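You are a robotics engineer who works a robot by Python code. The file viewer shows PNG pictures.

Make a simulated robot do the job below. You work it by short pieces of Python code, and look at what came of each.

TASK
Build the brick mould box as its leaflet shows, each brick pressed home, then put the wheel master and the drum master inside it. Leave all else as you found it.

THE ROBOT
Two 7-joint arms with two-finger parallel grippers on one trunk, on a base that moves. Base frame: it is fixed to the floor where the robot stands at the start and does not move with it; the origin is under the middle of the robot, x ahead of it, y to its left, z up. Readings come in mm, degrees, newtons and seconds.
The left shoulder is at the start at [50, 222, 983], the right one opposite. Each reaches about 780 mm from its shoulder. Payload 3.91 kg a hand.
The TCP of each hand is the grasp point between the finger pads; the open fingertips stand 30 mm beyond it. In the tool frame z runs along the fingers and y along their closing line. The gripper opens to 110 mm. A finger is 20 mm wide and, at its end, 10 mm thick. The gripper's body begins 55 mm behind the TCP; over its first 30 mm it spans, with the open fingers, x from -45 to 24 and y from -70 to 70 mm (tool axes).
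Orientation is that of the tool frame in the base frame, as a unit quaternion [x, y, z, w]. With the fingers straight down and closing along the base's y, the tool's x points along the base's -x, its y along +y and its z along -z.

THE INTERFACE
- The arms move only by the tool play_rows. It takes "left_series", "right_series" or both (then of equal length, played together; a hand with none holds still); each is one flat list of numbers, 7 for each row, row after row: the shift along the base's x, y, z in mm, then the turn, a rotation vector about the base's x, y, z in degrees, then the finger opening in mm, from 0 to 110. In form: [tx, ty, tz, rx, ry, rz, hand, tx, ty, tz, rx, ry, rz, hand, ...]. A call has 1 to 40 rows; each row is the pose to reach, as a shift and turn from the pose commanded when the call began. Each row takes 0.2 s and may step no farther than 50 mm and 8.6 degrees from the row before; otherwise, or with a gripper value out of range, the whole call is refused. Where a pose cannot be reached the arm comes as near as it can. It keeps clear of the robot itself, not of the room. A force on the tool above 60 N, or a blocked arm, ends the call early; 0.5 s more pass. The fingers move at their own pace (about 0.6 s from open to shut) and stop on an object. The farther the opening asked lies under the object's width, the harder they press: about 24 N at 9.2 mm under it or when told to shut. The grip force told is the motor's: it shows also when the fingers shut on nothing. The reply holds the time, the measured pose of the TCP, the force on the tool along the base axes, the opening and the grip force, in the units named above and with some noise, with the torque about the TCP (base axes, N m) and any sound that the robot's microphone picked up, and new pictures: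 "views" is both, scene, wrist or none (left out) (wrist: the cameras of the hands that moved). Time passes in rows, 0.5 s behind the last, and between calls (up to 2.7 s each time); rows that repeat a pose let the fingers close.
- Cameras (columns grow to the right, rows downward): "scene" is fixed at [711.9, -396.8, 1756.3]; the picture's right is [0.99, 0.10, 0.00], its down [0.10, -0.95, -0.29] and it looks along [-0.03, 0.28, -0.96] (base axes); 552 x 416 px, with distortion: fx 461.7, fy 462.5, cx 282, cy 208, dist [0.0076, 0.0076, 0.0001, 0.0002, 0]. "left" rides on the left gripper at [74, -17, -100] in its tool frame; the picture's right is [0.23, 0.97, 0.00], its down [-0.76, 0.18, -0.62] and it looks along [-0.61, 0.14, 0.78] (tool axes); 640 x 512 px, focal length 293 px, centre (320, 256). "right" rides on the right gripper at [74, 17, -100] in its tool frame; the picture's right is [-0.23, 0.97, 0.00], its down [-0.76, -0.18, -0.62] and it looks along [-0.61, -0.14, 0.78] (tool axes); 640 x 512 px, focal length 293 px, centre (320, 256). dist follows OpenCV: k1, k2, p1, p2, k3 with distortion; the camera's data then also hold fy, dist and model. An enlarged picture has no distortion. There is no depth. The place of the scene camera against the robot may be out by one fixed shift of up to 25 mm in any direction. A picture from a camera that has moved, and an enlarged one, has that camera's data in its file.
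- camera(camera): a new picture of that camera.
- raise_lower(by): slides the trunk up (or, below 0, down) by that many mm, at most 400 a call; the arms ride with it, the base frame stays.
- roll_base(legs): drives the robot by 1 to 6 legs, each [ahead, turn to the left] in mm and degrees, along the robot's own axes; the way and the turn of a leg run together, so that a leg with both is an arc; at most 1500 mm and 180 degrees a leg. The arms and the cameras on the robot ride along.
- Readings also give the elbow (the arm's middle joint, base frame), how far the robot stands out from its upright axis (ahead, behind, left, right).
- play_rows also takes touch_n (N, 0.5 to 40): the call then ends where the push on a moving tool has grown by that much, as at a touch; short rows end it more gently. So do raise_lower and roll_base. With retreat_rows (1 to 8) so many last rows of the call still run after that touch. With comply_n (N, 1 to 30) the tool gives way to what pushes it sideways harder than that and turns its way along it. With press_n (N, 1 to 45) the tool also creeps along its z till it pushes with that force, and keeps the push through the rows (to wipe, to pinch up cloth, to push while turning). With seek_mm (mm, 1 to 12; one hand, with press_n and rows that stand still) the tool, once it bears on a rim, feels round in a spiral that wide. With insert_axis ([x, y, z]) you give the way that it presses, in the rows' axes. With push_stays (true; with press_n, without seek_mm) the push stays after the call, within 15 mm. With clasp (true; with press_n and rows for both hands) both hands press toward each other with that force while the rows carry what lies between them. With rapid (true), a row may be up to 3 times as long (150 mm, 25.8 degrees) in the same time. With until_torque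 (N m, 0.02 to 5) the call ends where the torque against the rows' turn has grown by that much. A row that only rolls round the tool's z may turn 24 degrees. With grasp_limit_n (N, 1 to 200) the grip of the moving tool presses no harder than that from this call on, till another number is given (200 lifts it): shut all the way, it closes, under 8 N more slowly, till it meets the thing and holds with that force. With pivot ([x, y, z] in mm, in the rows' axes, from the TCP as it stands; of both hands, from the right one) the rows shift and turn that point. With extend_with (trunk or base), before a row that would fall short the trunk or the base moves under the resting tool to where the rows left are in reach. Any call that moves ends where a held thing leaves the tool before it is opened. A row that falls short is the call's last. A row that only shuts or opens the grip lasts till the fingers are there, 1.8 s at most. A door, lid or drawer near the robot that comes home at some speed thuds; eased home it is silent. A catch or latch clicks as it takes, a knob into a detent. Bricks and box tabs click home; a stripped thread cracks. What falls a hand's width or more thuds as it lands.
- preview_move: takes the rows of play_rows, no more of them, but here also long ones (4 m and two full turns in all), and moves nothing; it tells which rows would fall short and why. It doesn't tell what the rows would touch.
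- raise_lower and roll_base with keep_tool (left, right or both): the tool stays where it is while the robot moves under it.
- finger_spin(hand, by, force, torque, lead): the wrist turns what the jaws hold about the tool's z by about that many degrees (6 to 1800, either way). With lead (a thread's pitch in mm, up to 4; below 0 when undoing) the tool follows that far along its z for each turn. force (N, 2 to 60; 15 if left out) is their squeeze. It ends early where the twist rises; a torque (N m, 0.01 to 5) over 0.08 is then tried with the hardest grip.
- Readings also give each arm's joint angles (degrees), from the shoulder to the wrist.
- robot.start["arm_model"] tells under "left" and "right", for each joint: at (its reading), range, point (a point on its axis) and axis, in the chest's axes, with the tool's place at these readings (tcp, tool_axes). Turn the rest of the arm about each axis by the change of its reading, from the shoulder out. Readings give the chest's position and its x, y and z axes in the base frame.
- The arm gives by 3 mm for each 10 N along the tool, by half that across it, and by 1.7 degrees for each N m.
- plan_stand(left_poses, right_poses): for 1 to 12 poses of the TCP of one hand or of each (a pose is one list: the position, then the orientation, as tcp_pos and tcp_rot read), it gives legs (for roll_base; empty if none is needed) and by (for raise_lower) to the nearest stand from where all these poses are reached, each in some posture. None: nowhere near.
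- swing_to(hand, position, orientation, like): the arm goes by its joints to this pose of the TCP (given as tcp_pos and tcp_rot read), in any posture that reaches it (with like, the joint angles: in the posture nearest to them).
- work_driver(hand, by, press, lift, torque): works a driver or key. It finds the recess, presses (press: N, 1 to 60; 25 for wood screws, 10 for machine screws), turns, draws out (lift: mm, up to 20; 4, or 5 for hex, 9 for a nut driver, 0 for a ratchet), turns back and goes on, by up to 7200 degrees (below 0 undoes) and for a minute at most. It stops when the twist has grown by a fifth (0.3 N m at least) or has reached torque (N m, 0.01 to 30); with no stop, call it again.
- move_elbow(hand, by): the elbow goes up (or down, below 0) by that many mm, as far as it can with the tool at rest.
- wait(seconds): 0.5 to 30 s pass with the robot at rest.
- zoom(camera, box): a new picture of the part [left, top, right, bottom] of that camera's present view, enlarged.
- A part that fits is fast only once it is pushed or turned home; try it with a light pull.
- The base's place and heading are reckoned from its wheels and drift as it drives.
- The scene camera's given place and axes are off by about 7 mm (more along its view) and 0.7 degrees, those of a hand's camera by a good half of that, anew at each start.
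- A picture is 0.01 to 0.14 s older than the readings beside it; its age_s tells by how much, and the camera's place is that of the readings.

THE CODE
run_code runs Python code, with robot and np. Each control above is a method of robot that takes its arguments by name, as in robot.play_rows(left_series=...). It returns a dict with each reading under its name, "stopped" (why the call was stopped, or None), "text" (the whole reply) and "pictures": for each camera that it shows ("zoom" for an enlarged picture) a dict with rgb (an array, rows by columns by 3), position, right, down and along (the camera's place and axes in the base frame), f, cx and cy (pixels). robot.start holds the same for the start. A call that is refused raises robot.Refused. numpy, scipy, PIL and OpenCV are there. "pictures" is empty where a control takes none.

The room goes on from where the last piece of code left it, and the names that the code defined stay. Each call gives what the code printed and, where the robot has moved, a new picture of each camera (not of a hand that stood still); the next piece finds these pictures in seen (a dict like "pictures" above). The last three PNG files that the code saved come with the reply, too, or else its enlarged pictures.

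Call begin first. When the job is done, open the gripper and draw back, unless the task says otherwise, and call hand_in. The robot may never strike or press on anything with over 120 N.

Request:
begin()

```text
The code runs in /workdir/runs/start0.
time: 0.0
left_tcp_pos: [467.3, 173.4, 969.0]
left_tcp_rot: [0.0, 1.0, 0.0, 0.0]
left_contact_force: [-0.1, 0.3, 0.0]
left_torque: [0.01, -0.01, -0.02]
left_opening: 110.0
left_finger_force: 0.0
left_joint angles: [108.3, 35.7, -83.5, 86.1, -75.7, 107.9, -126.5]
left_elbow: [289.7, 379.1, 1065.6]
right_tcp_pos: [314.7, -133.5, 1065.7]
right_tcp_rot: [0.0, 1.0, -0.001, 0.001]
right_contact_force: [-0.2, 0.5, -0.2]
right_torque: [0.01, -0.02, 0.03]
right_opening: 110.2
right_finger_force: 0.1
right_joint angles: [122.2, 36.1, -72.9, 104.3, -52.3, 115.2, -98.8]
right_elbow: [259.6, -383.7, 1123.1]
trunk travel left (down, up): [-225.0, 257.0]
robot x, y, heading: [1.4, -0.0, -0.1]
stands out: [515.0, 293.0, 446.0, 448.0]
chest position: [0.4, 0.9, 982.6]
chest axes: [[1.0, 0.0, 0.0], [0.0, 1.0, 0.0], [0.0, 0.0, 1.0]]
at 0 s; pictures: scene, right, left
```

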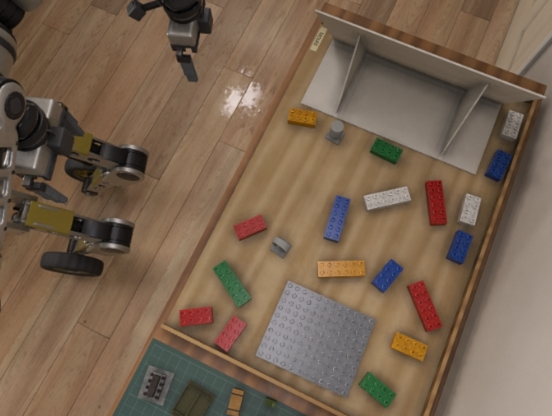

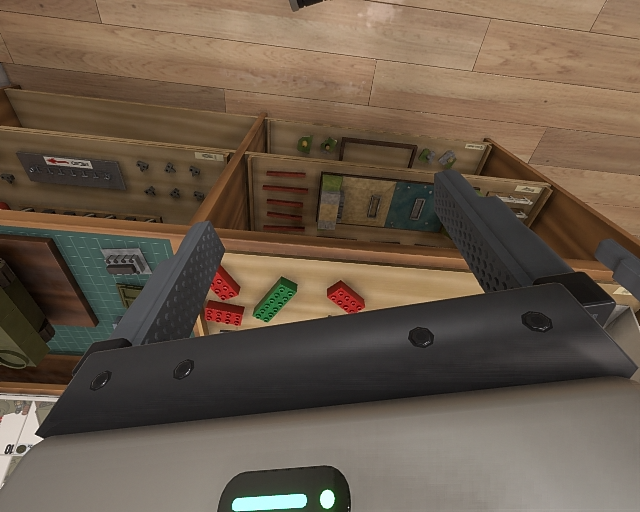

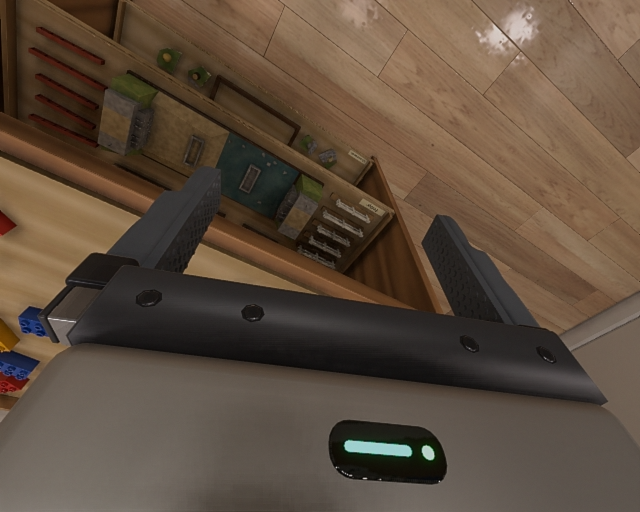

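```python
import numpy as np, cv2
from PIL import Image
print(robot.start.keys())
print(robot.start['arm_model'])
for k,v in robot.start['pictures'].items():
    print(k,{a:b for a,b in v.items() if a!='rgb'})
def save(p,name):
    Image.fromarray(p['rgb'] if isinstance(p,dict) else p).save(name)
r=robot.zoom(camera='scene',box=[280,0,552,205]); save(r['pictures']['zoom'],'a.png')
print({a:b for a,b in r['pictures']['zoom'].items() if a!='rgb'}, r['pictures']['zoom']['rgb'].shape)
r=robot.zoom(camera='scene',box=[160,200,440,416]); save(r['pictures']['zoom'],'b.png')
r=robot.zoom(camera='scene',box=[300,120,552,330]); save(r['pictures']['zoom'],'c.png')
```

```text
dict_keys(['stopped', 'text', 'time', 'left_tcp_pos', 'left_tcp_rot', 'left_contact_force', 'left_torque', 'left_opening', 'left_finger_force', 'left_joint angles', 'left_elbow', 'right_tcp_pos', 'right_tcp_rot', 'right_contact_force', 'right_torque', 'right_opening', 'right_finger_force', 'right_joint angles', 'right_elbow', 'trunk travel left (down, up)', 'robot x, y, heading', 'stands out', 'chest position', 'chest axes', 'pictures', 'arm_model'])
{'left': {'at': [108.33, 35.73, -83.48, 86.09, -75.73, 107.86, -126.49], 'range': [[-66.0, 170.0], [-23.0, 147.0], [-147.0, 147.0], [2.0, 144.0], [-164.0, 164.0], [-115.0, 115.0], [-172.0, 172.0]], 'point': [[50.0, 157.8, 0.0], [50.0, 222.2, 0.0], [118.8, 274.4, 22.8], [289.6, 379.9, 81.8], [356.5, 322.2, 114.8], [467.4, 172.4, 174.9], [467.4, 172.4, 119.9]], 'axis': [[0.0, -1.0, 0.0], [-0.3145, 0.0, 0.9492], [-0.7706, -0.584, -0.2553], [0.3755, -0.0922, -0.9222], [-0.5664, 0.7648, -0.3071], [0.8035, 0.5952, 0.0003], [-0.0004, 0.0001, 1.0]], 'slides': [False, False, False, False, False, False, False], 'tcp': [467.5, 172.4, -15.1], 'tool_axes': [[-1.0, -0.0006, -0.0004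], [-0.0006, 1.0, -0.0001], [0.0004, -0.0001, -1.0]]}, 'right': {'at': [122.2, 36.06, -72.85, 104.35, -52.31, 115.16, -98.85], 'range': [[-66.0, 170.0], [-23.0, 147.0], [-147.0, 147.0], [2.0, 144.0], [-164.0, 164.0], [-115.0, 115.0], [-172.0, 172.0]], 'point': [[50.0, -157.8, 0.0], [50.0, -222.2, 0.0], [111.1, -274.8, 38.5], [260.0, -382.0, 139.2], [287.6, -307.1, 189.5], [314.9, -132.0, 272.7], [314.9, -132.0, 217.7]], 'axis': [[0.0, -1.0, 0.0], [0.5329, 0.0, -0.8462], [0.6841, -0.5886, 0.4308], [-0.656, -0.2383, 0.7161], [0.1394, 0.8943, 0.4253], [-0.9881, 0.154, -0.0001], [0.0001, 0.0001, -1.0]], 'slides': [False, False, False, False, False, False, False], 'tcp': [315.0, -132.0, 82.7], 'tool_axes': [[-1.0, 0.0002, -0.0001], [0.0002, 1.0, 0.0001], [0.0001, 0.0001, -1.0]]}}
scene {'position': array([ 711.9, -396.8, 1756.3]), 'right': array([0.9946, 0.1038, 0.    ]), 'down': array([ 0.0995, -0.9531, -0.2858]), 'along': array([-0.0297,  0.2843, -0.9583]), 'f': 461.7, 'cx': 282.0, 'cy': 208.0, 'fy': 462.5, 'dist': array([0.0076, 0.0076, 0.0001, 0.0002, 0.    ]), 'model': 'radial', 'age_s': 0.086}
right {'position': array([ 242. , -113.6, 1164.9]), 'right': array([ 0.2282,  0.9736, -0.    ]), 'down': array([ 0.7614, -0.1784,  0.6231]), 'along': array([ 0.6067, -0.1422, -0.7821]), 'f': 293.2, 'cx': 320.0, 'cy': 256.0, 'age_s': 0.051}
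left {'position': array([ 392.6,  156.6, 1068.3]), 'right': array([-2.274e-01,  9.738e-01, -7.000e-04]), 'down': array([0.7612, 0.1782, 0.6235]), 'along': array([ 0.6074,  0.1413, -0.7818]), 'f': 293.2, 'cx': 320.0, 'cy': 256.0, 'age_s': 0.03}
{'position': array([ 711.9, -396.8, 1756.3]), 'right': array([0.9946, 0.1038, 0.    ]), 'down': array([ 0.0995, -0.9531, -0.2858]), 'along': array([-0.0297,  0.2843, -0.9583]), 'f': 940.2, 'cx': 4.1, 'cy': 422.6, 'age_s': 0.086} (417, 552, 3)
at 0 s; pictures: a.png, b.png, c.png
```

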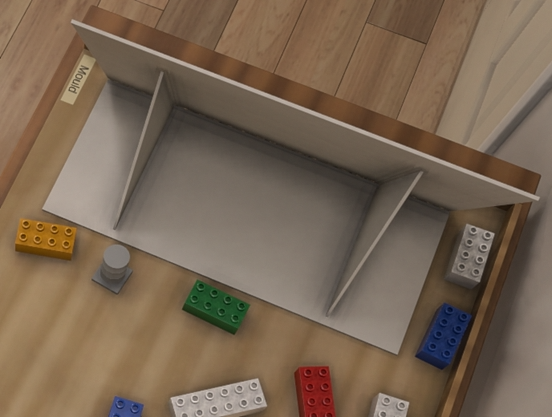

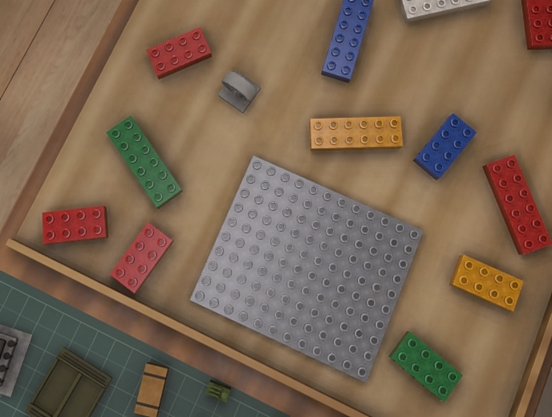

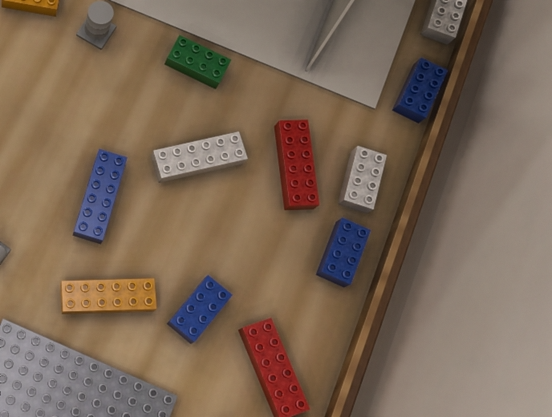

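```python
from scipy.spatial.transform import Rotation as R
np.set_printoptions(precision=2,suppress=True,linewidth=160)
def ray(p,u,v):
    f=p['f']; fy=p.get('fy',f)
    x=(u-p['cx'])/f; y=(v-p['cy'])/fy
    if 'dist' in p and p['dist'] is not None:
        K=np.array([[f,0,p['cx']],[0,fy,p['cy']],[0,0,1.]])
        x,y=cv2.undistortPoints(np.array([[[u,v]]],float),K,np.array(p['dist'],float))[0,0]
    d=np.array(p['along'])+x*np.array(p['right'])+y*np.array(p['down'])
    return np.array(p['position'],float),d/np.linalg.norm(d)
def onz(p,u,v,z):
    o,d=ray(p,u,v); return o+d*(z-o[2])/d[2]
def tri(obs):
    A=np.zeros((3,3));b=np.zeros(3);rs=[]
    for p,u,v in obs:
        o,d=ray(p,u,v);M=np.eye(3)-np.outer(d,d);A+=M;b+=M@o;rs.append((o,M))
    X=np.linalg.solve(A,b)
    return X,[round(float(np.linalg.norm(M@(X-o))),1) for o,M in rs]
def proj(p,X):
    X=np.array(X,float)-p['position']
    z=X@p['along']
    return np.stack([p['cx']+p['f']*(X@p['right'])/z,p['cy']+p.get('fy',p['f'])*(X@p['down'])/z],-1)
S0=robot.start['pictures']
print(tri([(S0['scene'],250,226),(S0['right'],346,295)]))
print(tri([(S0['scene'],231,282),(S0['right'],274,298)]))
print(tri([(S0['scene'],196,316),(S0['right'],224,311)]))
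for z in [750,780]:
  for n,(u,v) in dict(c1=(320,12),c2=(163,328),c3=(545,92),plate1=(289,281),plate2=(375,319),plate3=(346,397),plate4=(257,355),standL=(301,103),standR=(477,174)).items():
    print(z,n,onz(S0['scene'],u,v,z))
```

```text
(array([ 619.32, -157.57,  801.23]), [2.8, 2.8])
(array([ 595.26, -281.51,  804.28]), [1.3, 1.3])
(array([ 549.37, -351.14,  857.2 ]), [10.0, 10.0])
750 c1 [723.79 439.72 750.  ]
750 c2 [ 458.46 -386.5   750.  ]
750 c3 [1290.04  262.7   750.  ]
750 plate1 [ 712.98 -260.93  750.  ]
750 plate2 [ 902.31 -321.66  750.  ]
750 plate3 [ 850.9  -481.16  750.  ]
750 plate4 [ 662.08 -419.79  750.  ]
750 standL [699.09 171.84 750.  ]
750 standR [1122.31   30.5   750.  ]
780 c1 [723.43 414.79 780.  ]
780 c2 [ 466.01 -386.81  780.  ]
780 c3 [1272.81  243.04  780.  ]
780 plate1 [ 712.94 -264.98  780.  ]
780 plate2 [ 896.63 -323.9   780.  ]
780 plate3 [ 846.75 -478.64  780.  ]
780 plate4 [ 663.57 -419.1   780.  ]
780 standL [699.47 154.89 780.  ]
780 standR [1110.07   17.77  780.  ]
at 0 s; pictures: none, as the robot has not moved
```

```python
ST=dict(robot.start)
def upd(r):
    for k,v in r.items():
        if k not in('pictures',): ST[k]=v
    return r
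def pose(h): return np.array(ST[h+'_tcp_pos'],float),R.from_quat(ST[h+'_tcp_rot'])
def opening(h): return float(np.clip(ST[h+'_opening'],0,110))
GR={'left':110.,'right':110.}
def rows_to(h,p=None,rot=None,g=None,step=40,astep=7,hold=0,nmin=1):
    p0,r0=pose(h)
    dp=np.zeros(3) if p is None else np.array(p,float)-p0
    rv=np.zeros(3) if rot is None else np.degrees((rot*r0.inv()).as_rotvec())
    g=GR[h] if g is None else g
    n=int(max(nmin,np.ceil(np.linalg.norm(dp)/step),np.ceil(np.linalg.norm(rv)/astep)))
    rows=[list(dp*i/n)+list(rv*i/n)+[g] for i in range(1,n+1)]
    rows+= [rows[-1]]*hold
    return rows
def flat(rows): return [float(x) for r in rows for x in r]
def play(h,rows,**kw):
    r=upd(robot.play_rows(**{h+'_series':flat(rows)},**kw)); GR[h]=rows[-1][6]
    if r['stopped']: print('STOPPED',r['stopped'])
    return r
def move(h,p=None,rot=None,g=None,step=40,astep=7,hold=0,nmin=1,**kw):
    return play(h,rows_to(h,p,rot,g,step,astep,hold,nmin),**kw)
def prev(h,p=None,rot=None):
    r=robot.preview_move(**{h+'_series':flat(rows_to(h,p,rot))}); print(r['text']); return r
def rotzx(z,x):
    z=np.array(z,float);z/=np.linalg.norm(z);x=np.array(x,float);x-=z*(x@z);x/=np.linalg.norm(x)
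    return R.from_matrix(np.stack([x,np.cross(z,x),z],1))
def down(yaw): return R.from_euler('z',yaw,degrees=True)*R.from_quat([0,1,0,0])
def show(h):
    p,r=pose(h);print(h,'pos',p,'z',r.as_matrix()[:,2],'x',r.as_matrix()[:,0],'F',ST[h+'_contact_force'],'open',ST[h+'_opening'],'ff',ST[h+'_finger_force'],'j',ST[h+'_joint angles'])
rot=R.from_euler('z',15,degrees=True)*R.from_euler('y',-45,degrees=True)*down(0)
prev('left',[520,420,1150],rot)
```

```text
every row is in reach
at 0 s; pictures: scene
```

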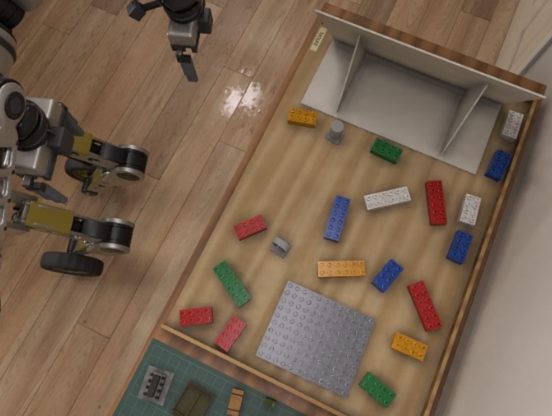

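```python
move('left',[520,420,1150],rot); show('left')
```

```text
left pos [ 520.1  419.3 1149.3] z [ 0.68  0.18 -0.71] x [-0.68 -0.19 -0.71] F [-0.4, -0.6, 0.7] open 110.0 ff 0.1 j [130.2, 57.4, -87.9, 77.0, -101.5, 92.0, -149.6]
at 2 s; pictures: scene, left
```

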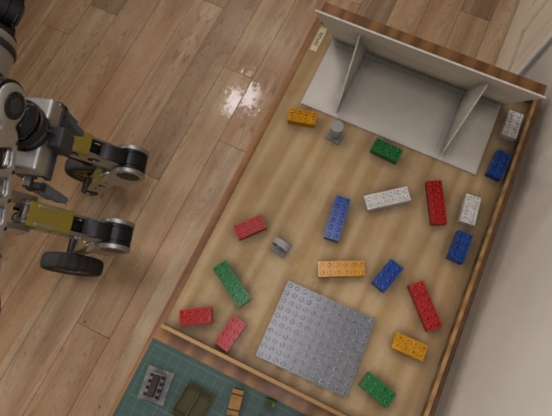

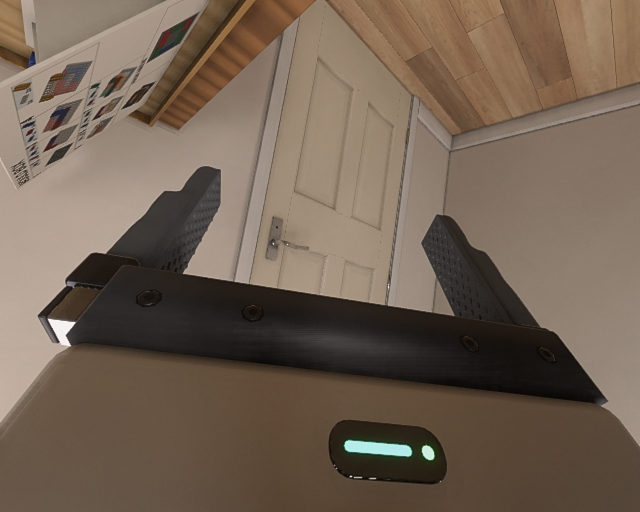

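```python
print(tri([(S0['scene'],315,11),(seen['left'],17,190)]))
X,_=tri([(S0['scene'],315,11),(seen['left'],17,190)])
print(onz(S0['scene'],544,98,X[2]))
for uv in [(452,135),(640,85),(418,98),(330,2)]: print(onz(seen['left'],*uv,0))
r=robot.zoom(camera='left',box=[0,0,240,192]); save(np.rot90(r['pictures']['zoom']['rgb'],2).copy(),'a.png')
```

```text
(array([ 726.08,  195.69, 1100.84]), [38.8, 38.8])
[1086.33   21.79 1100.84]
[1772.93 1747.      0.  ]
[ 987.12 2037.46    0.  ]
[1640.22 1330.89    0.  ]
[1427.12  664.96    0.  ]
at 2 s; pictures: a.png
```

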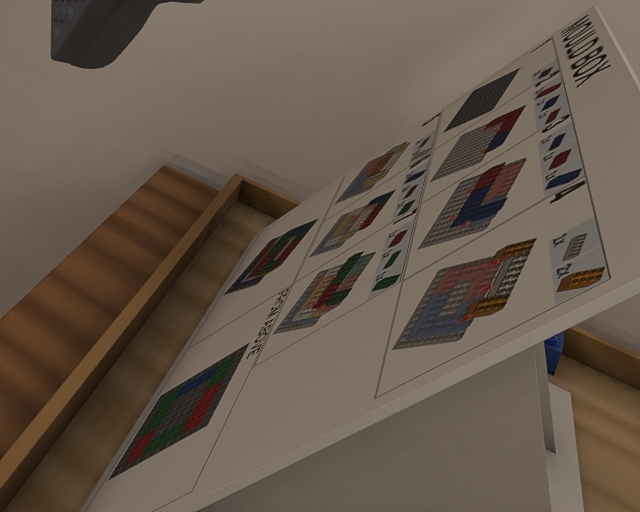

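```python
X,e=tri([(S0['scene'],544,98),(seen['left'],17,190)]);print(X,e)
Y=onz(S0['scene'],315,11,X[2]);print(Y, np.linalg.norm(X-Y), np.degrees(np.arctan2(*(X-Y)[[1,0]])))
print(onz(S0['scene'],333,41,790),onz(S0['scene'],500,103,790))
print(ST['stands out'])
```

```text
[1111.83   52.6  1068.46] [9.4, 9.4]
[ 711.01  176.18 1068.46] 419.4304845900168 -17.135724749037575
[761.75 325.75 790.  ] [1161.78  196.84  790.  ]
[564.0, 293.0, 521.0, 448.0]
at 2 s; pictures: none, as the robot has not moved
```

```python
move('left',[430,260,1180],R.from_euler('y',-30,degrees=True)*down(0))
r=upd(robot.roll_base(legs=[[0,72],[830,0],[0,-117],[130,0]])); print(r['text'])
```

```text
time: 17.1
left_tcp_pos: [849.9, 568.3, 1178.7]
left_tcp_rot: [0.38, 0.888, -0.102, 0.239]
left_contact_force: [0.4, 0.0, 0.5]
left_torque: [0.0, -0.01, 0.04]
left_opening: 110.0
left_finger_force: 0.0
left_joint angles: [141.7, 46.5, -90.0, 84.4, -76.2, 106.8, -140.3]
left_elbow: [802.3, 855.8, 1156.1]
right_tcp_pos: [487.9, 376.5, 1065.5]
right_tcp_rot: [0.39, 0.921, 0.0, 0.0]
right_contact_force: [0.8, -0.2, 0.1]
right_torque: [-0.03, 0.02, -0.02]
right_opening: 110.2
right_finger_force: 0.1
right_joint angles: [122.1, 36.1, -72.7, 104.5, -52.3, 115.2, -98.7]
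right_elbow: [268.1, 241.4, 1121.2]
trunk travel left (down, up): [-225.0, 257.0]
robot x, y, heading: [364.9, 693.4, -46.1]
stands out: [454.0, 293.0, 486.0, 448.0]
chest position: [362.3, 692.9, 983.7]
chest axes: [[0.6958, -0.7183, -0.0004], [0.7183, 0.6958, 0.0], [0.0003, -0.0003, 1.0]]
at 17 s; pictures: scene, right, left
```

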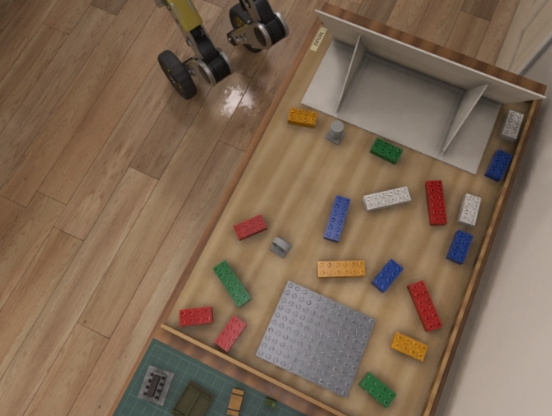

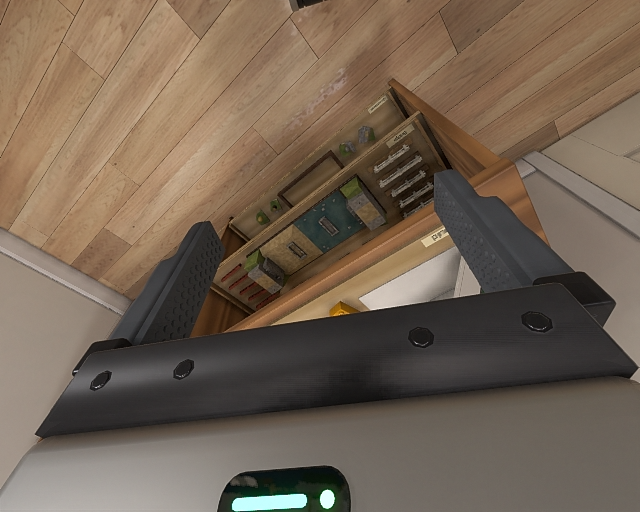

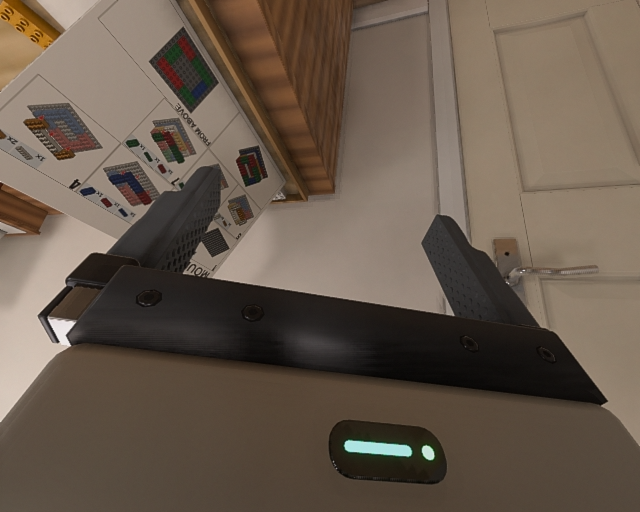

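```python
def camtool(h,p=None):
    p=p or seen[h]; P,Rr=pose(h); M=Rr.as_matrix()
    return M.T@(p['position']-P), M.T@np.stack([p['right'],p['down'],p['along']],1)
CT={h:camtool(h) for h in('left','right')}
print(CT)
def lookat(h,cam,tgt,imgdown,px=(320,130)):
    c,A=CT[h]
    d=A@np.array([(px[0]-320)/293.2,(px[1]-256)/293.2,1]);d/=np.linalg.norm(d)
    Rt=rotzx(d,A[:,1]); Rw=rotzx(np.array(tgt,float)-cam,imgdown)
    rot=Rw*Rt.inv()
    return np.array(cam,float)-rot.apply(c),rot
for idn in ([0,0,1],[0.5,0,1],[1,0,0.6]):
    p,rot=lookat('left',np.array([990,500,1170.]),[937,188,930],idn)
    print(p,rot.as_matrix()[:,2]);prev('left',p,rot)
```

```text
{'left': (array([  74.54,  -17.7 , -100.59]), array([[ 0.23, -0.76, -0.61],
       [ 0.97,  0.18,  0.14],
       [-0.  , -0.62,  0.78]])), 'right': (array([ 75.09,  17.35, -99.8 ]), array([[-0.23, -0.76, -0.61],
       [ 0.97, -0.18, -0.14],
       [-0.  , -0.62,  0.78]]))}
[ 969.83  379.59 1137.1 ] [-0.1  -0.6  -0.79]
left hand would fall short: row 5, 6, 7, 8, 9, 10 (row 5: joint 7 at its end (1 is at the shoulder); short by 22.0 mm and 6.0 degrees; the last pose is in reach with the trunk moved by 100.0 mm; with extend_with the robot looks for a place from which the rows are in reach)
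[ 996.44  379.99 1130.7 ] [-0.25 -0.6  -0.76]
left hand would fall short: row 4, 5, 6, 7 (row 4: joint 7 at its end (1 is at the shoulder); short by 12.0 mm and 2.0 degrees; the last pose is in reach with the trunk moved by 250.0 mm; with extend_with the robot looks for a place from which the rows are in reach)
[1016.57  390.55 1112.52] [-0.36 -0.66 -0.66]
left hand would fall short: row 5, 6, 7 (row 5: joint 7 at its end (1 is at the shoulder); short by 11.0 mm and 2.0 degrees; no clear posture reaches the last pose from here; it does with the base 100.0 mm ahead and 0.0 to the left and the trunk moved by 150.0; with extend_with the robot looks for a place from which the rows are in reach)
at 17 s; pictures: scene
```

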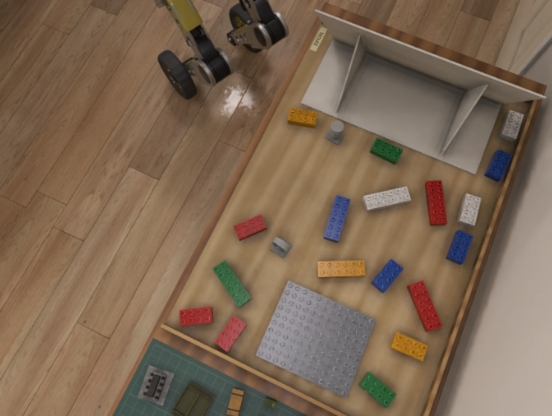

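```python
for cam in ([960,520,1150.],[900,520,1150.]):
  for idn in ([1,0,0.3],[1,0,0],[1,0,-0.5]):
    p,rot=lookat('left',np.array(cam),[937,188,930],idn)
    print(cam,idn,p,rot.as_matrix()[:,2]);prev('left',p,rot)
```

```text
[960, 520, 1150.0] [1, 0, 0.3] [ 999.34  413.99 1093.41] [-0.31 -0.76 -0.58]
left hand would fall short: row 8 (row 8: joint 7 at its end (1 is at the shoulder); short by 21.0 mm and 5.0 degrees; the last pose is in reach with the trunk moved by 50.0 mm; with extend_with the robot looks for a place from which the rows are in reach)
[960, 520, 1150.0] [1, 0, 0] [1000.72  420.37 1083.64] [-0.32 -0.79 -0.52]
left hand would fall short: row 9 (row 9: joint 4 at its end (1 is at the shoulder); short by 10.0 mm and 2.0 degrees; the last pose is in reach with the trunk moved by 50.0 mm; with extend_with the robot looks for a place from which the rows are in reach)
[960, 520, 1150.0] [1, 0, -0.5] [ 997.05  430.52 1068.71] [-0.3  -0.85 -0.44]
every row is in reach
[900, 520, 1150.0] [1, 0, 0.3] [ 956.87  420.17 1097.21] [-0.16 -0.79 -0.6 ]
every row is in reach
[900, 520, 1150.0] [1, 0, 0] [ 958.19  426.58 1087.75] [-0.17 -0.82 -0.54]
every row is in reach
[900, 520, 1150.0] [1, 0, -0.5] [ 954.23  436.63 1071.92] [-0.15 -0.88 -0.46]
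every row is in reach
at 17 s; pictures: scene
```

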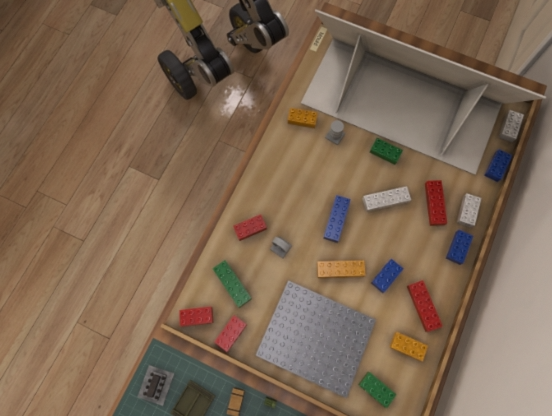

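```python
p,rot=lookat('left',np.array([900,520,1150.]),[937,188,930],[1,0,0.3])
move('left',p,rot);show('left')
```

```text
left pos [ 954.9  420.1 1098.1] z [-0.17 -0.79 -0.59] x [-0.88  0.39 -0.27] F [-0.8, -0.1, -0.5] open 110.0 ff 0.0 j [112.4, 40.0, -82.2, 51.4, -55.4, 76.5, -148.5]
at 19 s; pictures: scene, left
```

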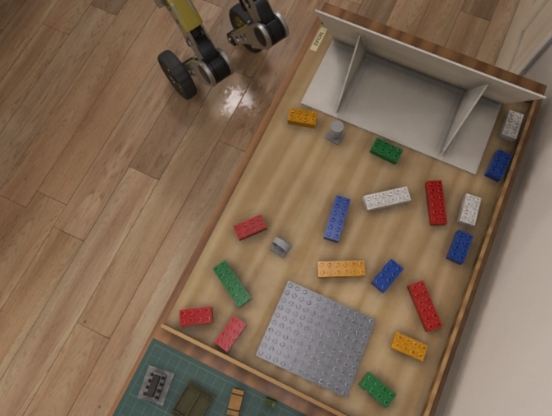

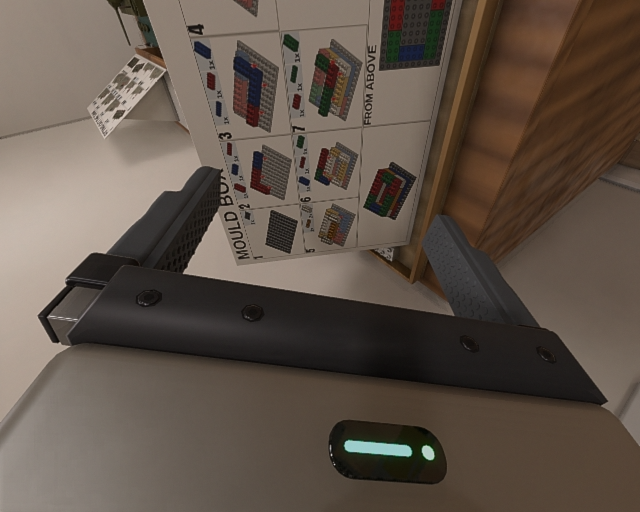

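```python
def zoom(cam,box):
    return robot.zoom(camera=cam,box=[float(b) for b in box])['pictures']['zoom']
def warp(p,O,ex,ey,W,H,s):
    # O origin (top-left), s px per mm
    u,v=np.meshgrid(np.arange(int(W*s))/s,np.arange(int(H*s))/s)
    X=np.array(O)+u[...,None]*np.array(ex)+v[...,None]*np.array(ey)
    uv=proj(p,X).astype(np.float32)
    im=cv2.remap(p['rgb'],uv[...,0],uv[...,1],cv2.INTER_CUBIC)
    h,w=p['rgb'].shape[:2]
    m=(uv[...,0]>1)&(uv[...,0]<w-2)&(uv[...,1]>1)&(uv[...,1]<h-2)
    return im,m
L1=seen['left']
def tiles(cam,x0,y0,x1,y1,w=110):
    out=[]
    for y in np.arange(y0,y1,w*0.8-4):
        for x in np.arange(x0,x1,w-4):
            out.append(zoom(cam,[x,y,x+w,y+w*0.8]))
    return out
T1=tiles('left',180,0,450,250)
print(len(T1))
# plane from line directions
def plane_n(p,a,b): return np.cross(ray(p,*a)[1],ray(p,*b)[1])
ex=np.cross(plane_n(L1,(192,38),(232,205)),plane_n(L1,(461,0),(410,243)));ex/=np.linalg.norm(ex)
ey=np.cross(plane_n(L1,(192,38),(380,28)),plane_n(L1,(236,265),(410,245)));ey/=np.linalg.norm(ey)
print(ex,ey,ex@ey)
```

```text
9
[ 0.96 -0.27  0.07] [-0.17 -0.46  0.87] 0.014769779066646331
at 19 s; pictures: 032_zoom.png, 033_zoom.png, 034_zoom.png
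```

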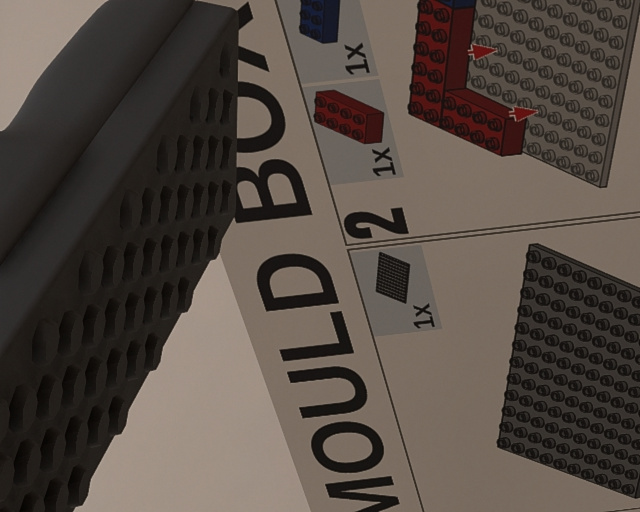

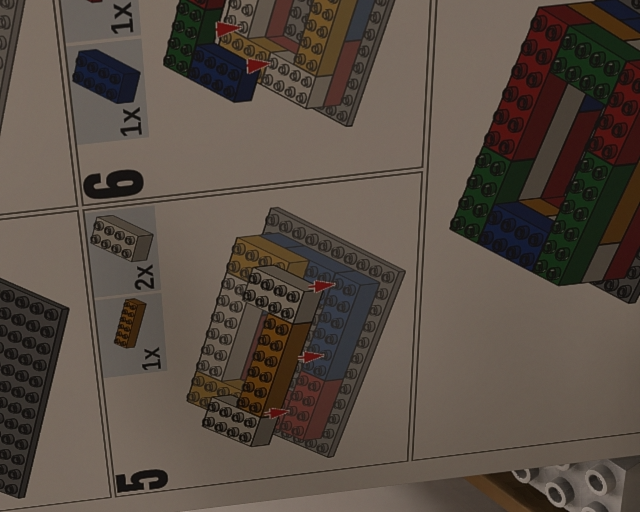

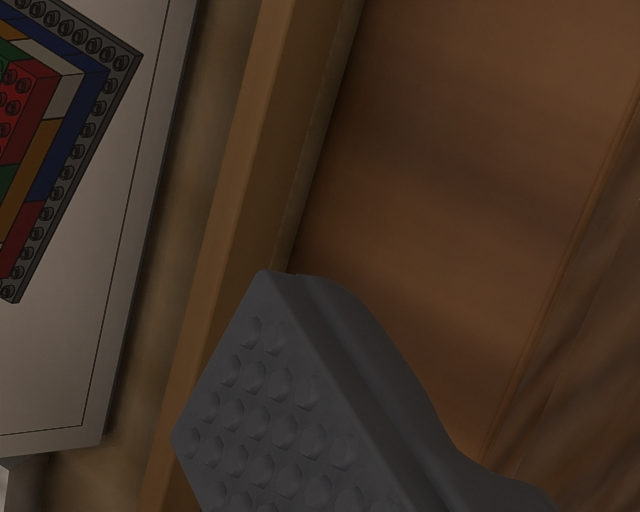

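```python
EX=-np.array([0.955,-0.295,0]); EX/=np.linalg.norm(EX)
EY=-ey-EX*(-ey@EX); EY/=np.linalg.norm(EY); NN=np.cross(EX,EY)
o,d=ray(L1,236,265); C0=np.array([1111.8,52.6,1068.5]); O=o+d*((C0-o)@NN)/(d@NN); print(O)
def mosaic(T,O,W,H,s,gain=1.6):
    acc=None
    for p in T:
        im,m=warp(p,O,EX,EY,W,H,s)
        if acc is None: acc=np.zeros_like(im)
        acc[m]=im[m]
    return np.clip(acc.astype(float)*gain,0,255).astype(np.uint8)
M1=mosaic([L1]+T1,O-10*EX-10*EY,440,330,5)
save(M1[:1150,:1000],'a.png');save(M1[:1150,800:1900],'b.png');save(M1[1000:,:2000],'c.png')
```

```text
[1112.33   53.25 1067.1 ]
at 19 s; pictures: a.png, b.png, c.png
```

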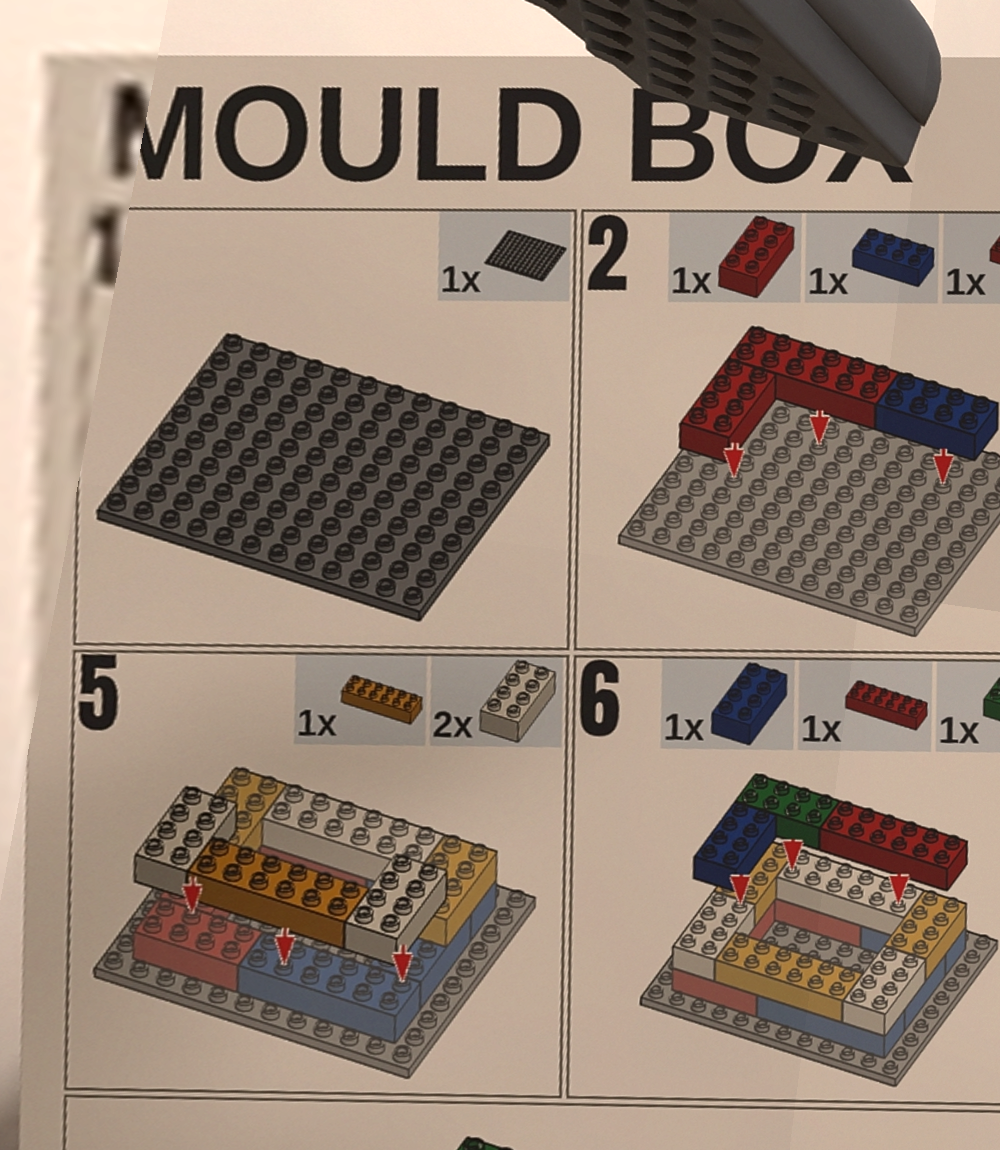

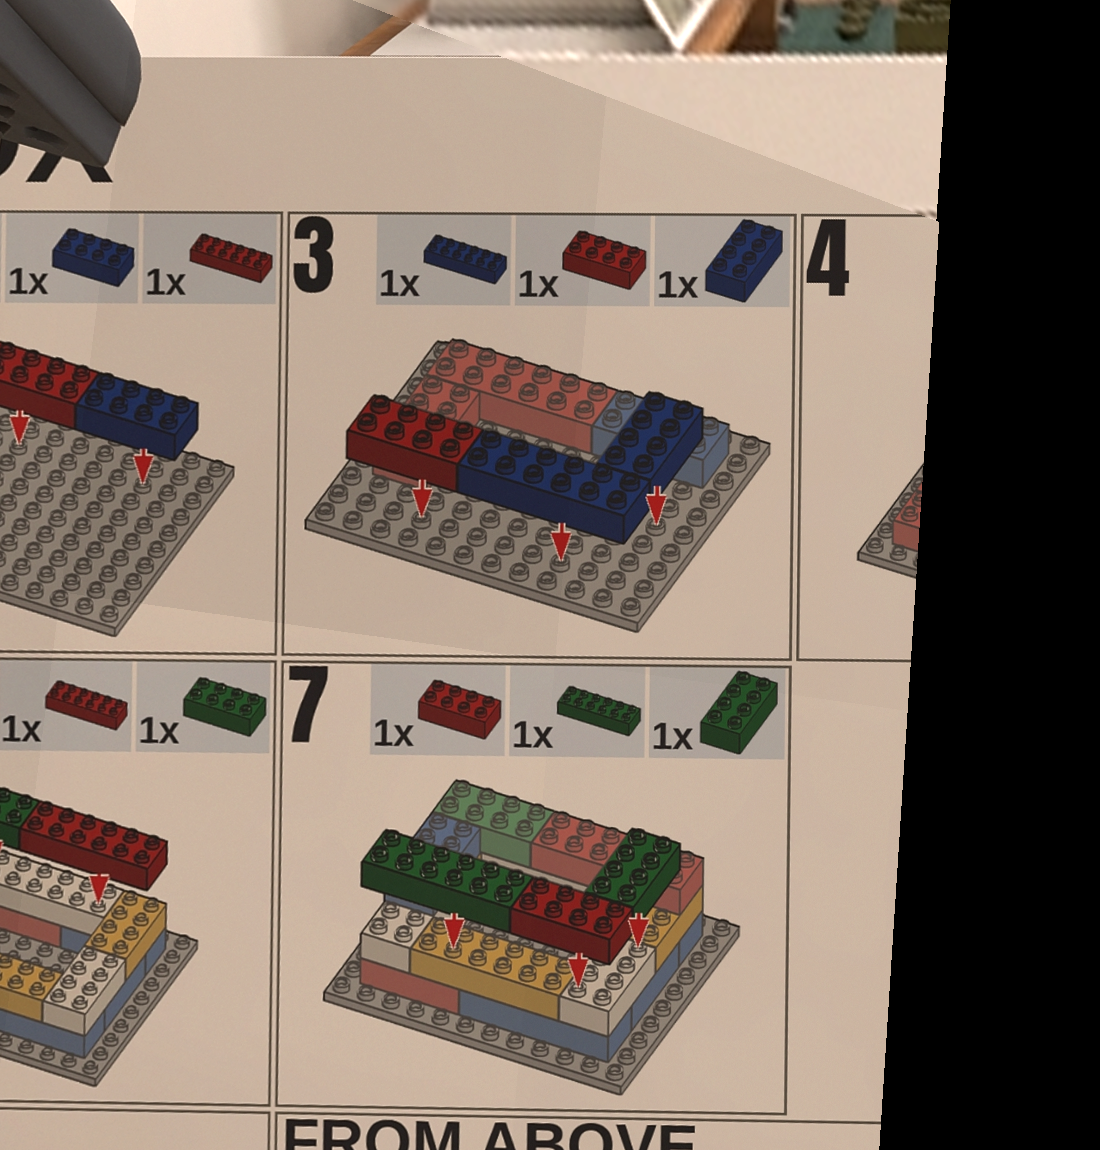

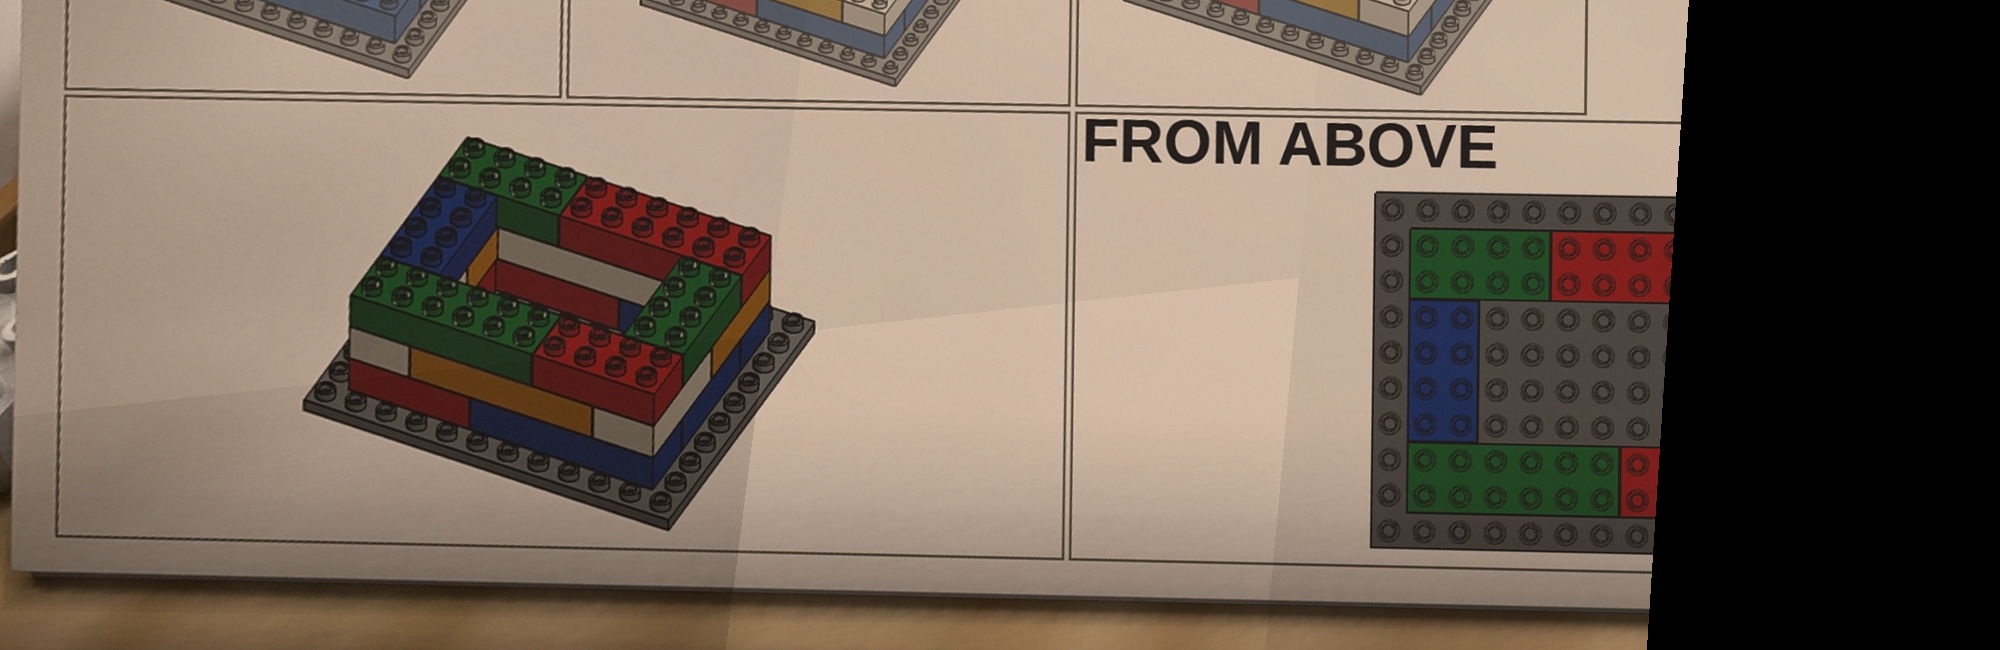

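```python
tg=O+EX*330+EY*140
p,rot=lookat('left',np.array([850,540,1150.]),tg,[1,-0.3,0.1])
r=prev('left',p,rot)
if 'every row' in r['text']:
    move('left',p,rot)
    L2=robot.camera(camera='left')['pictures']['left']
    T2=tiles('left',160,0,480,240)
    M2=mosaic([L2]+T2,O+EX*180-20*EY,270,340,4.5); save(M2,'a.png')
```

```text
every row is in reach
at 20 s; pictures: scene, left, a.png
```

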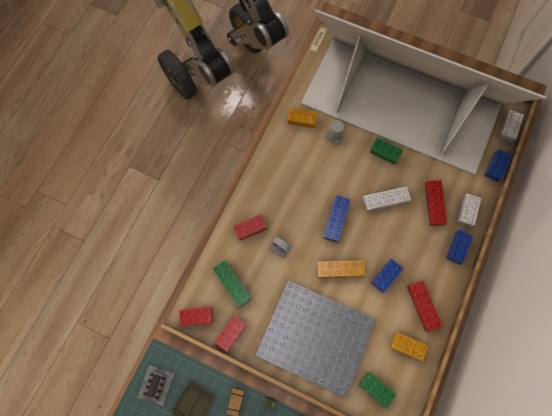

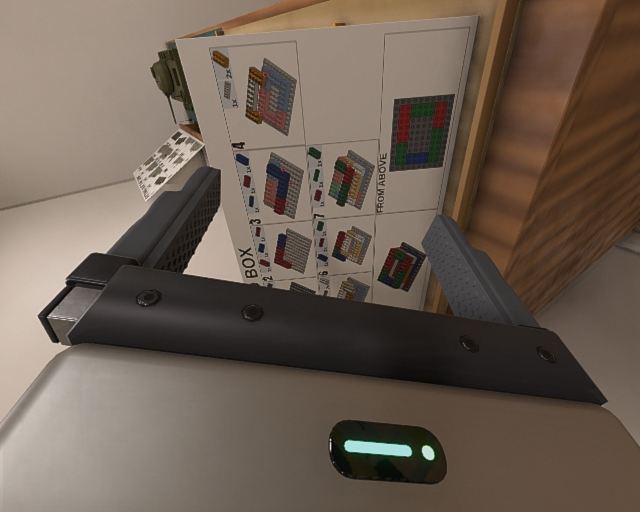

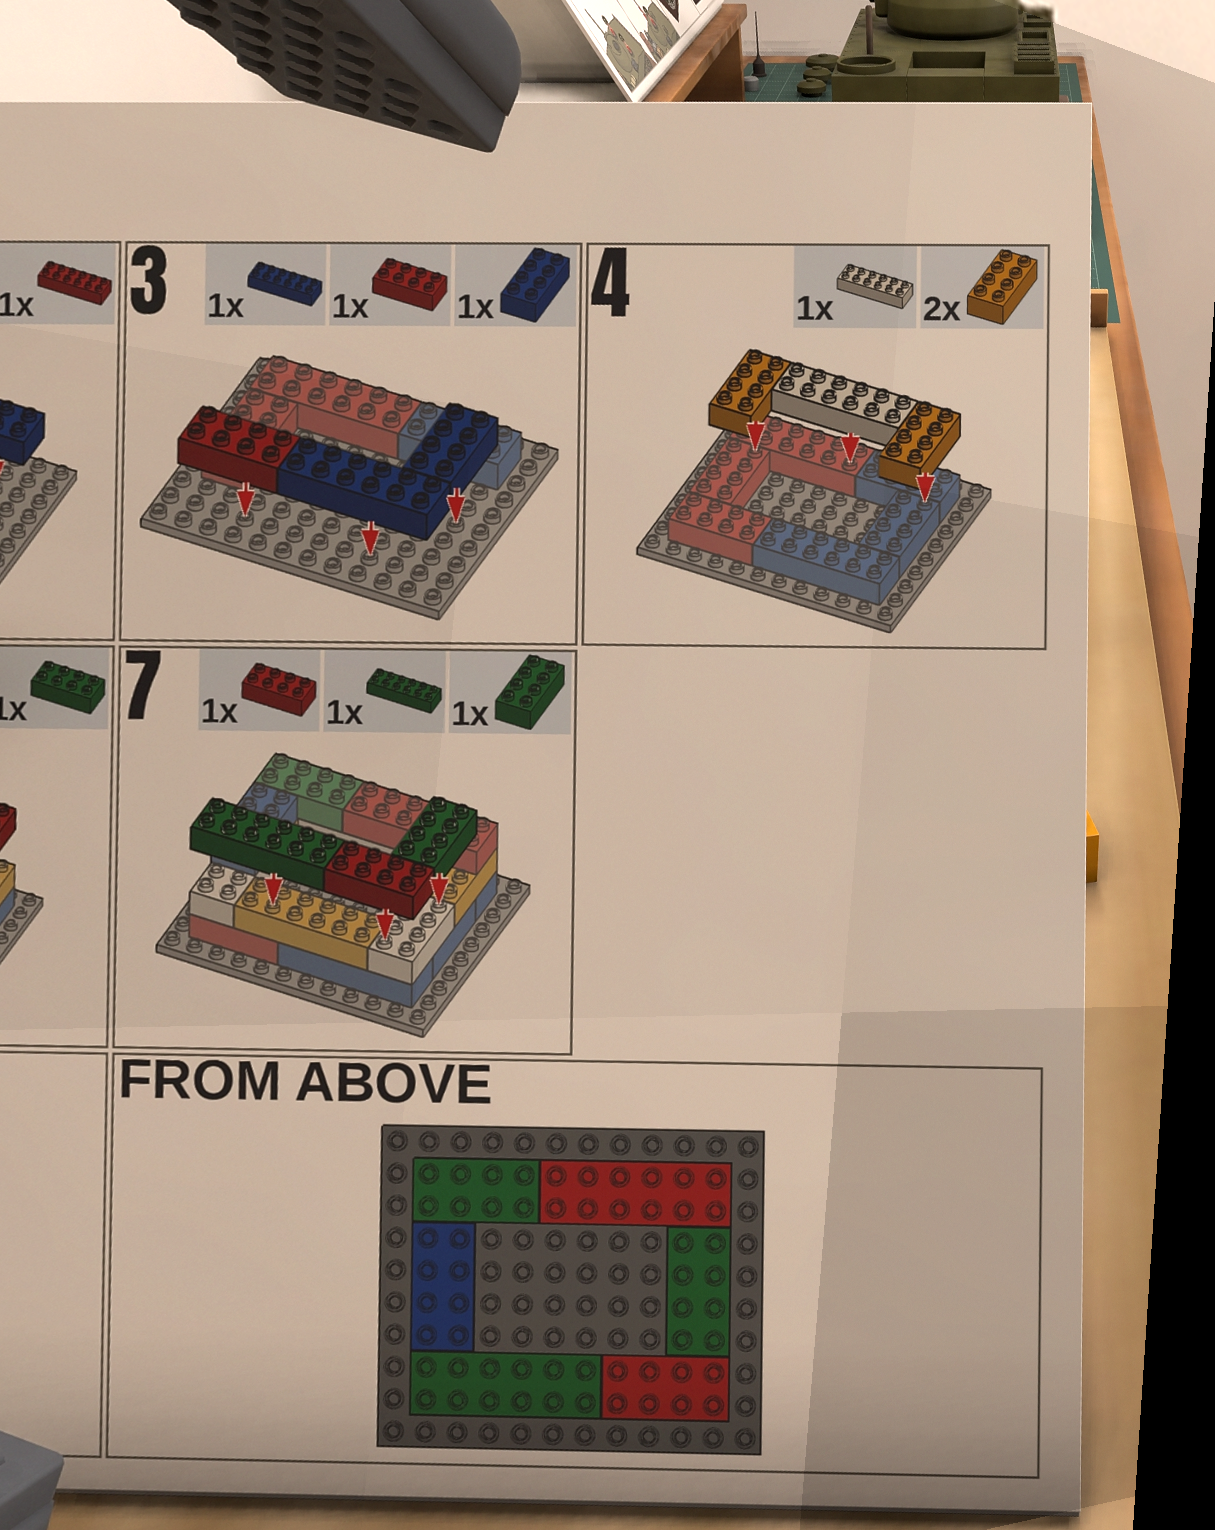

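```python
TH=-17.5
def ax(th): return np.array([np.cos(np.radians(th)),np.sin(np.radians(th)),0]),np.array([-np.sin(np.radians(th)),np.cos(np.radians(th)),0])
N_,T_=ax(TH); Z_=np.array([0,0,1.])
def nt(X): return np.array([X@N_,X@T_,X[2]])
def W(n,t,z): return n*N_+t*T_+z*Z_
px=dict(r4a=(250,226),r4b=(196,315),r4c=(231,333),g6=(231,282),y4a=(302,116),g4a=(386,148),w4a=(513,122),b4a=(499,163),w6=(387,197),r6a=(435,201),w4b=(471,208),b4b=(460,245),b6=(337,217),y6=(341,268),b4c=(388,274),r6b=(424,304),y4b=(409,345),g4b=(378,388),drum=(336,129),wheel=(281,244),plate=(317,338))
for k,uv in px.items(): print(k,nt(onz(S0['scene'],*uv,802)))
for k,uv in dict(rimFL=(322,27),rimFR=(163,326),rimBL=(535,100),rimB=(436,415),caster1=(148,162),caster2=(134,236),wheelR=(72,272)).items(): print(k,nt(onz(S0['scene'],*uv,802)),onz(S0['scene'],*uv,80))
for n in (900,1000,1060,1090):
    print(n,robot.plan_stand(left_poses=[list(W(n,200,815))+list(down(TH).as_quat())])['text'])
```

```text
r4a [638.26  32.92 802.  ]
r4b [ 615.31 -178.45  802.  ]
r4c [ 695.   -182.01  802.  ]
g6 [651.8  -90.57 802.  ]
y4a [639.52 316.52 802.  ]
g4a [843.04 318.15 802.  ]
w4a [1086.07  493.18  802.  ]
b4a [1084.66  383.48  802.  ]
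w6 [884.15 210.33 802.  ]
r6a [982.4  243.06 802.  ]
w4b [1058.24  258.77  802.  ]
b4b [1060.65  171.43  802.  ]
b6 [801.11 125.26 802.  ]
y6 [848.93  26.49 802.  ]
b4c [942.54  53.6  802.  ]
r6b [1029.91   25.33  802.  ]
y4b [1027.88  -62.27  802.  ]
g4b [ 998.81 -161.37  802.  ]
drum [723.03 317.1  802.  ]
wheel [714.46  23.4  802.  ]
plate [ 855.98 -122.58  802.  ]
rimFL [591.34 557.29 802.  ] [746.41 921.47  80.  ]
rimFR [ 564.31 -223.89  802.  ] [ 288.5  -372.94   80.  ]
rimBL [1117.31  567.6   802.  ] [1633.01  660.92   80.  ]
rimB [1115.8  -162.25  802.  ] [1244.96 -560.98   80.  ]
caster1 [369.47  75.91 802.  ] [120.46 232.22  80.  ]
caster2 [422.07 -84.61 802.  ] [123.78 -64.48  80.  ]
wheelR [ 341.46 -202.53  802.  ] [ -73.55 -219.45   80.  ]
900 legs: [[0.0, -54.5], [645.2, 0.0], [0.0, 24.5]]
by: 0.0
1000 legs: [[0.0, -51.3], [480.2, 0.0], [0.0, -8.7]]
by: 0.0
1060 legs: None
by: None
1090 legs: None
by: None
at 20 s; pictures: scene
```

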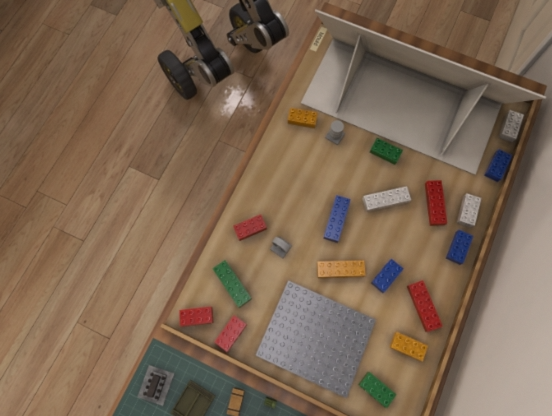

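```python
def base():
    x,y,hd=ST['robot x, y, heading']; return np.array([x,y,0.]),R.from_euler('z',hd,degrees=True),hd
def B2W(p): o,r,_=base(); return o+r.apply(p)
def W2B(p): o,r,_=base(); return r.inv().apply(np.array(p)-o)
hd=base()[2]
move('left',B2W([400,200,1150]),down(hd))
rot=R.from_euler('z',hd,degrees=True)*R.from_euler('y',35,degrees=True)*down(0)
r=prev('right',B2W([300,-200,1000]),rot)
if 'every row' in r['text']: move('right',B2W([300,-200,1000]),rot)
save(zoom('scene',[140,0,300,120]),'a.png')
```

```text
every row is in reach
at 24 s; pictures: scene, right, left, a.png
```

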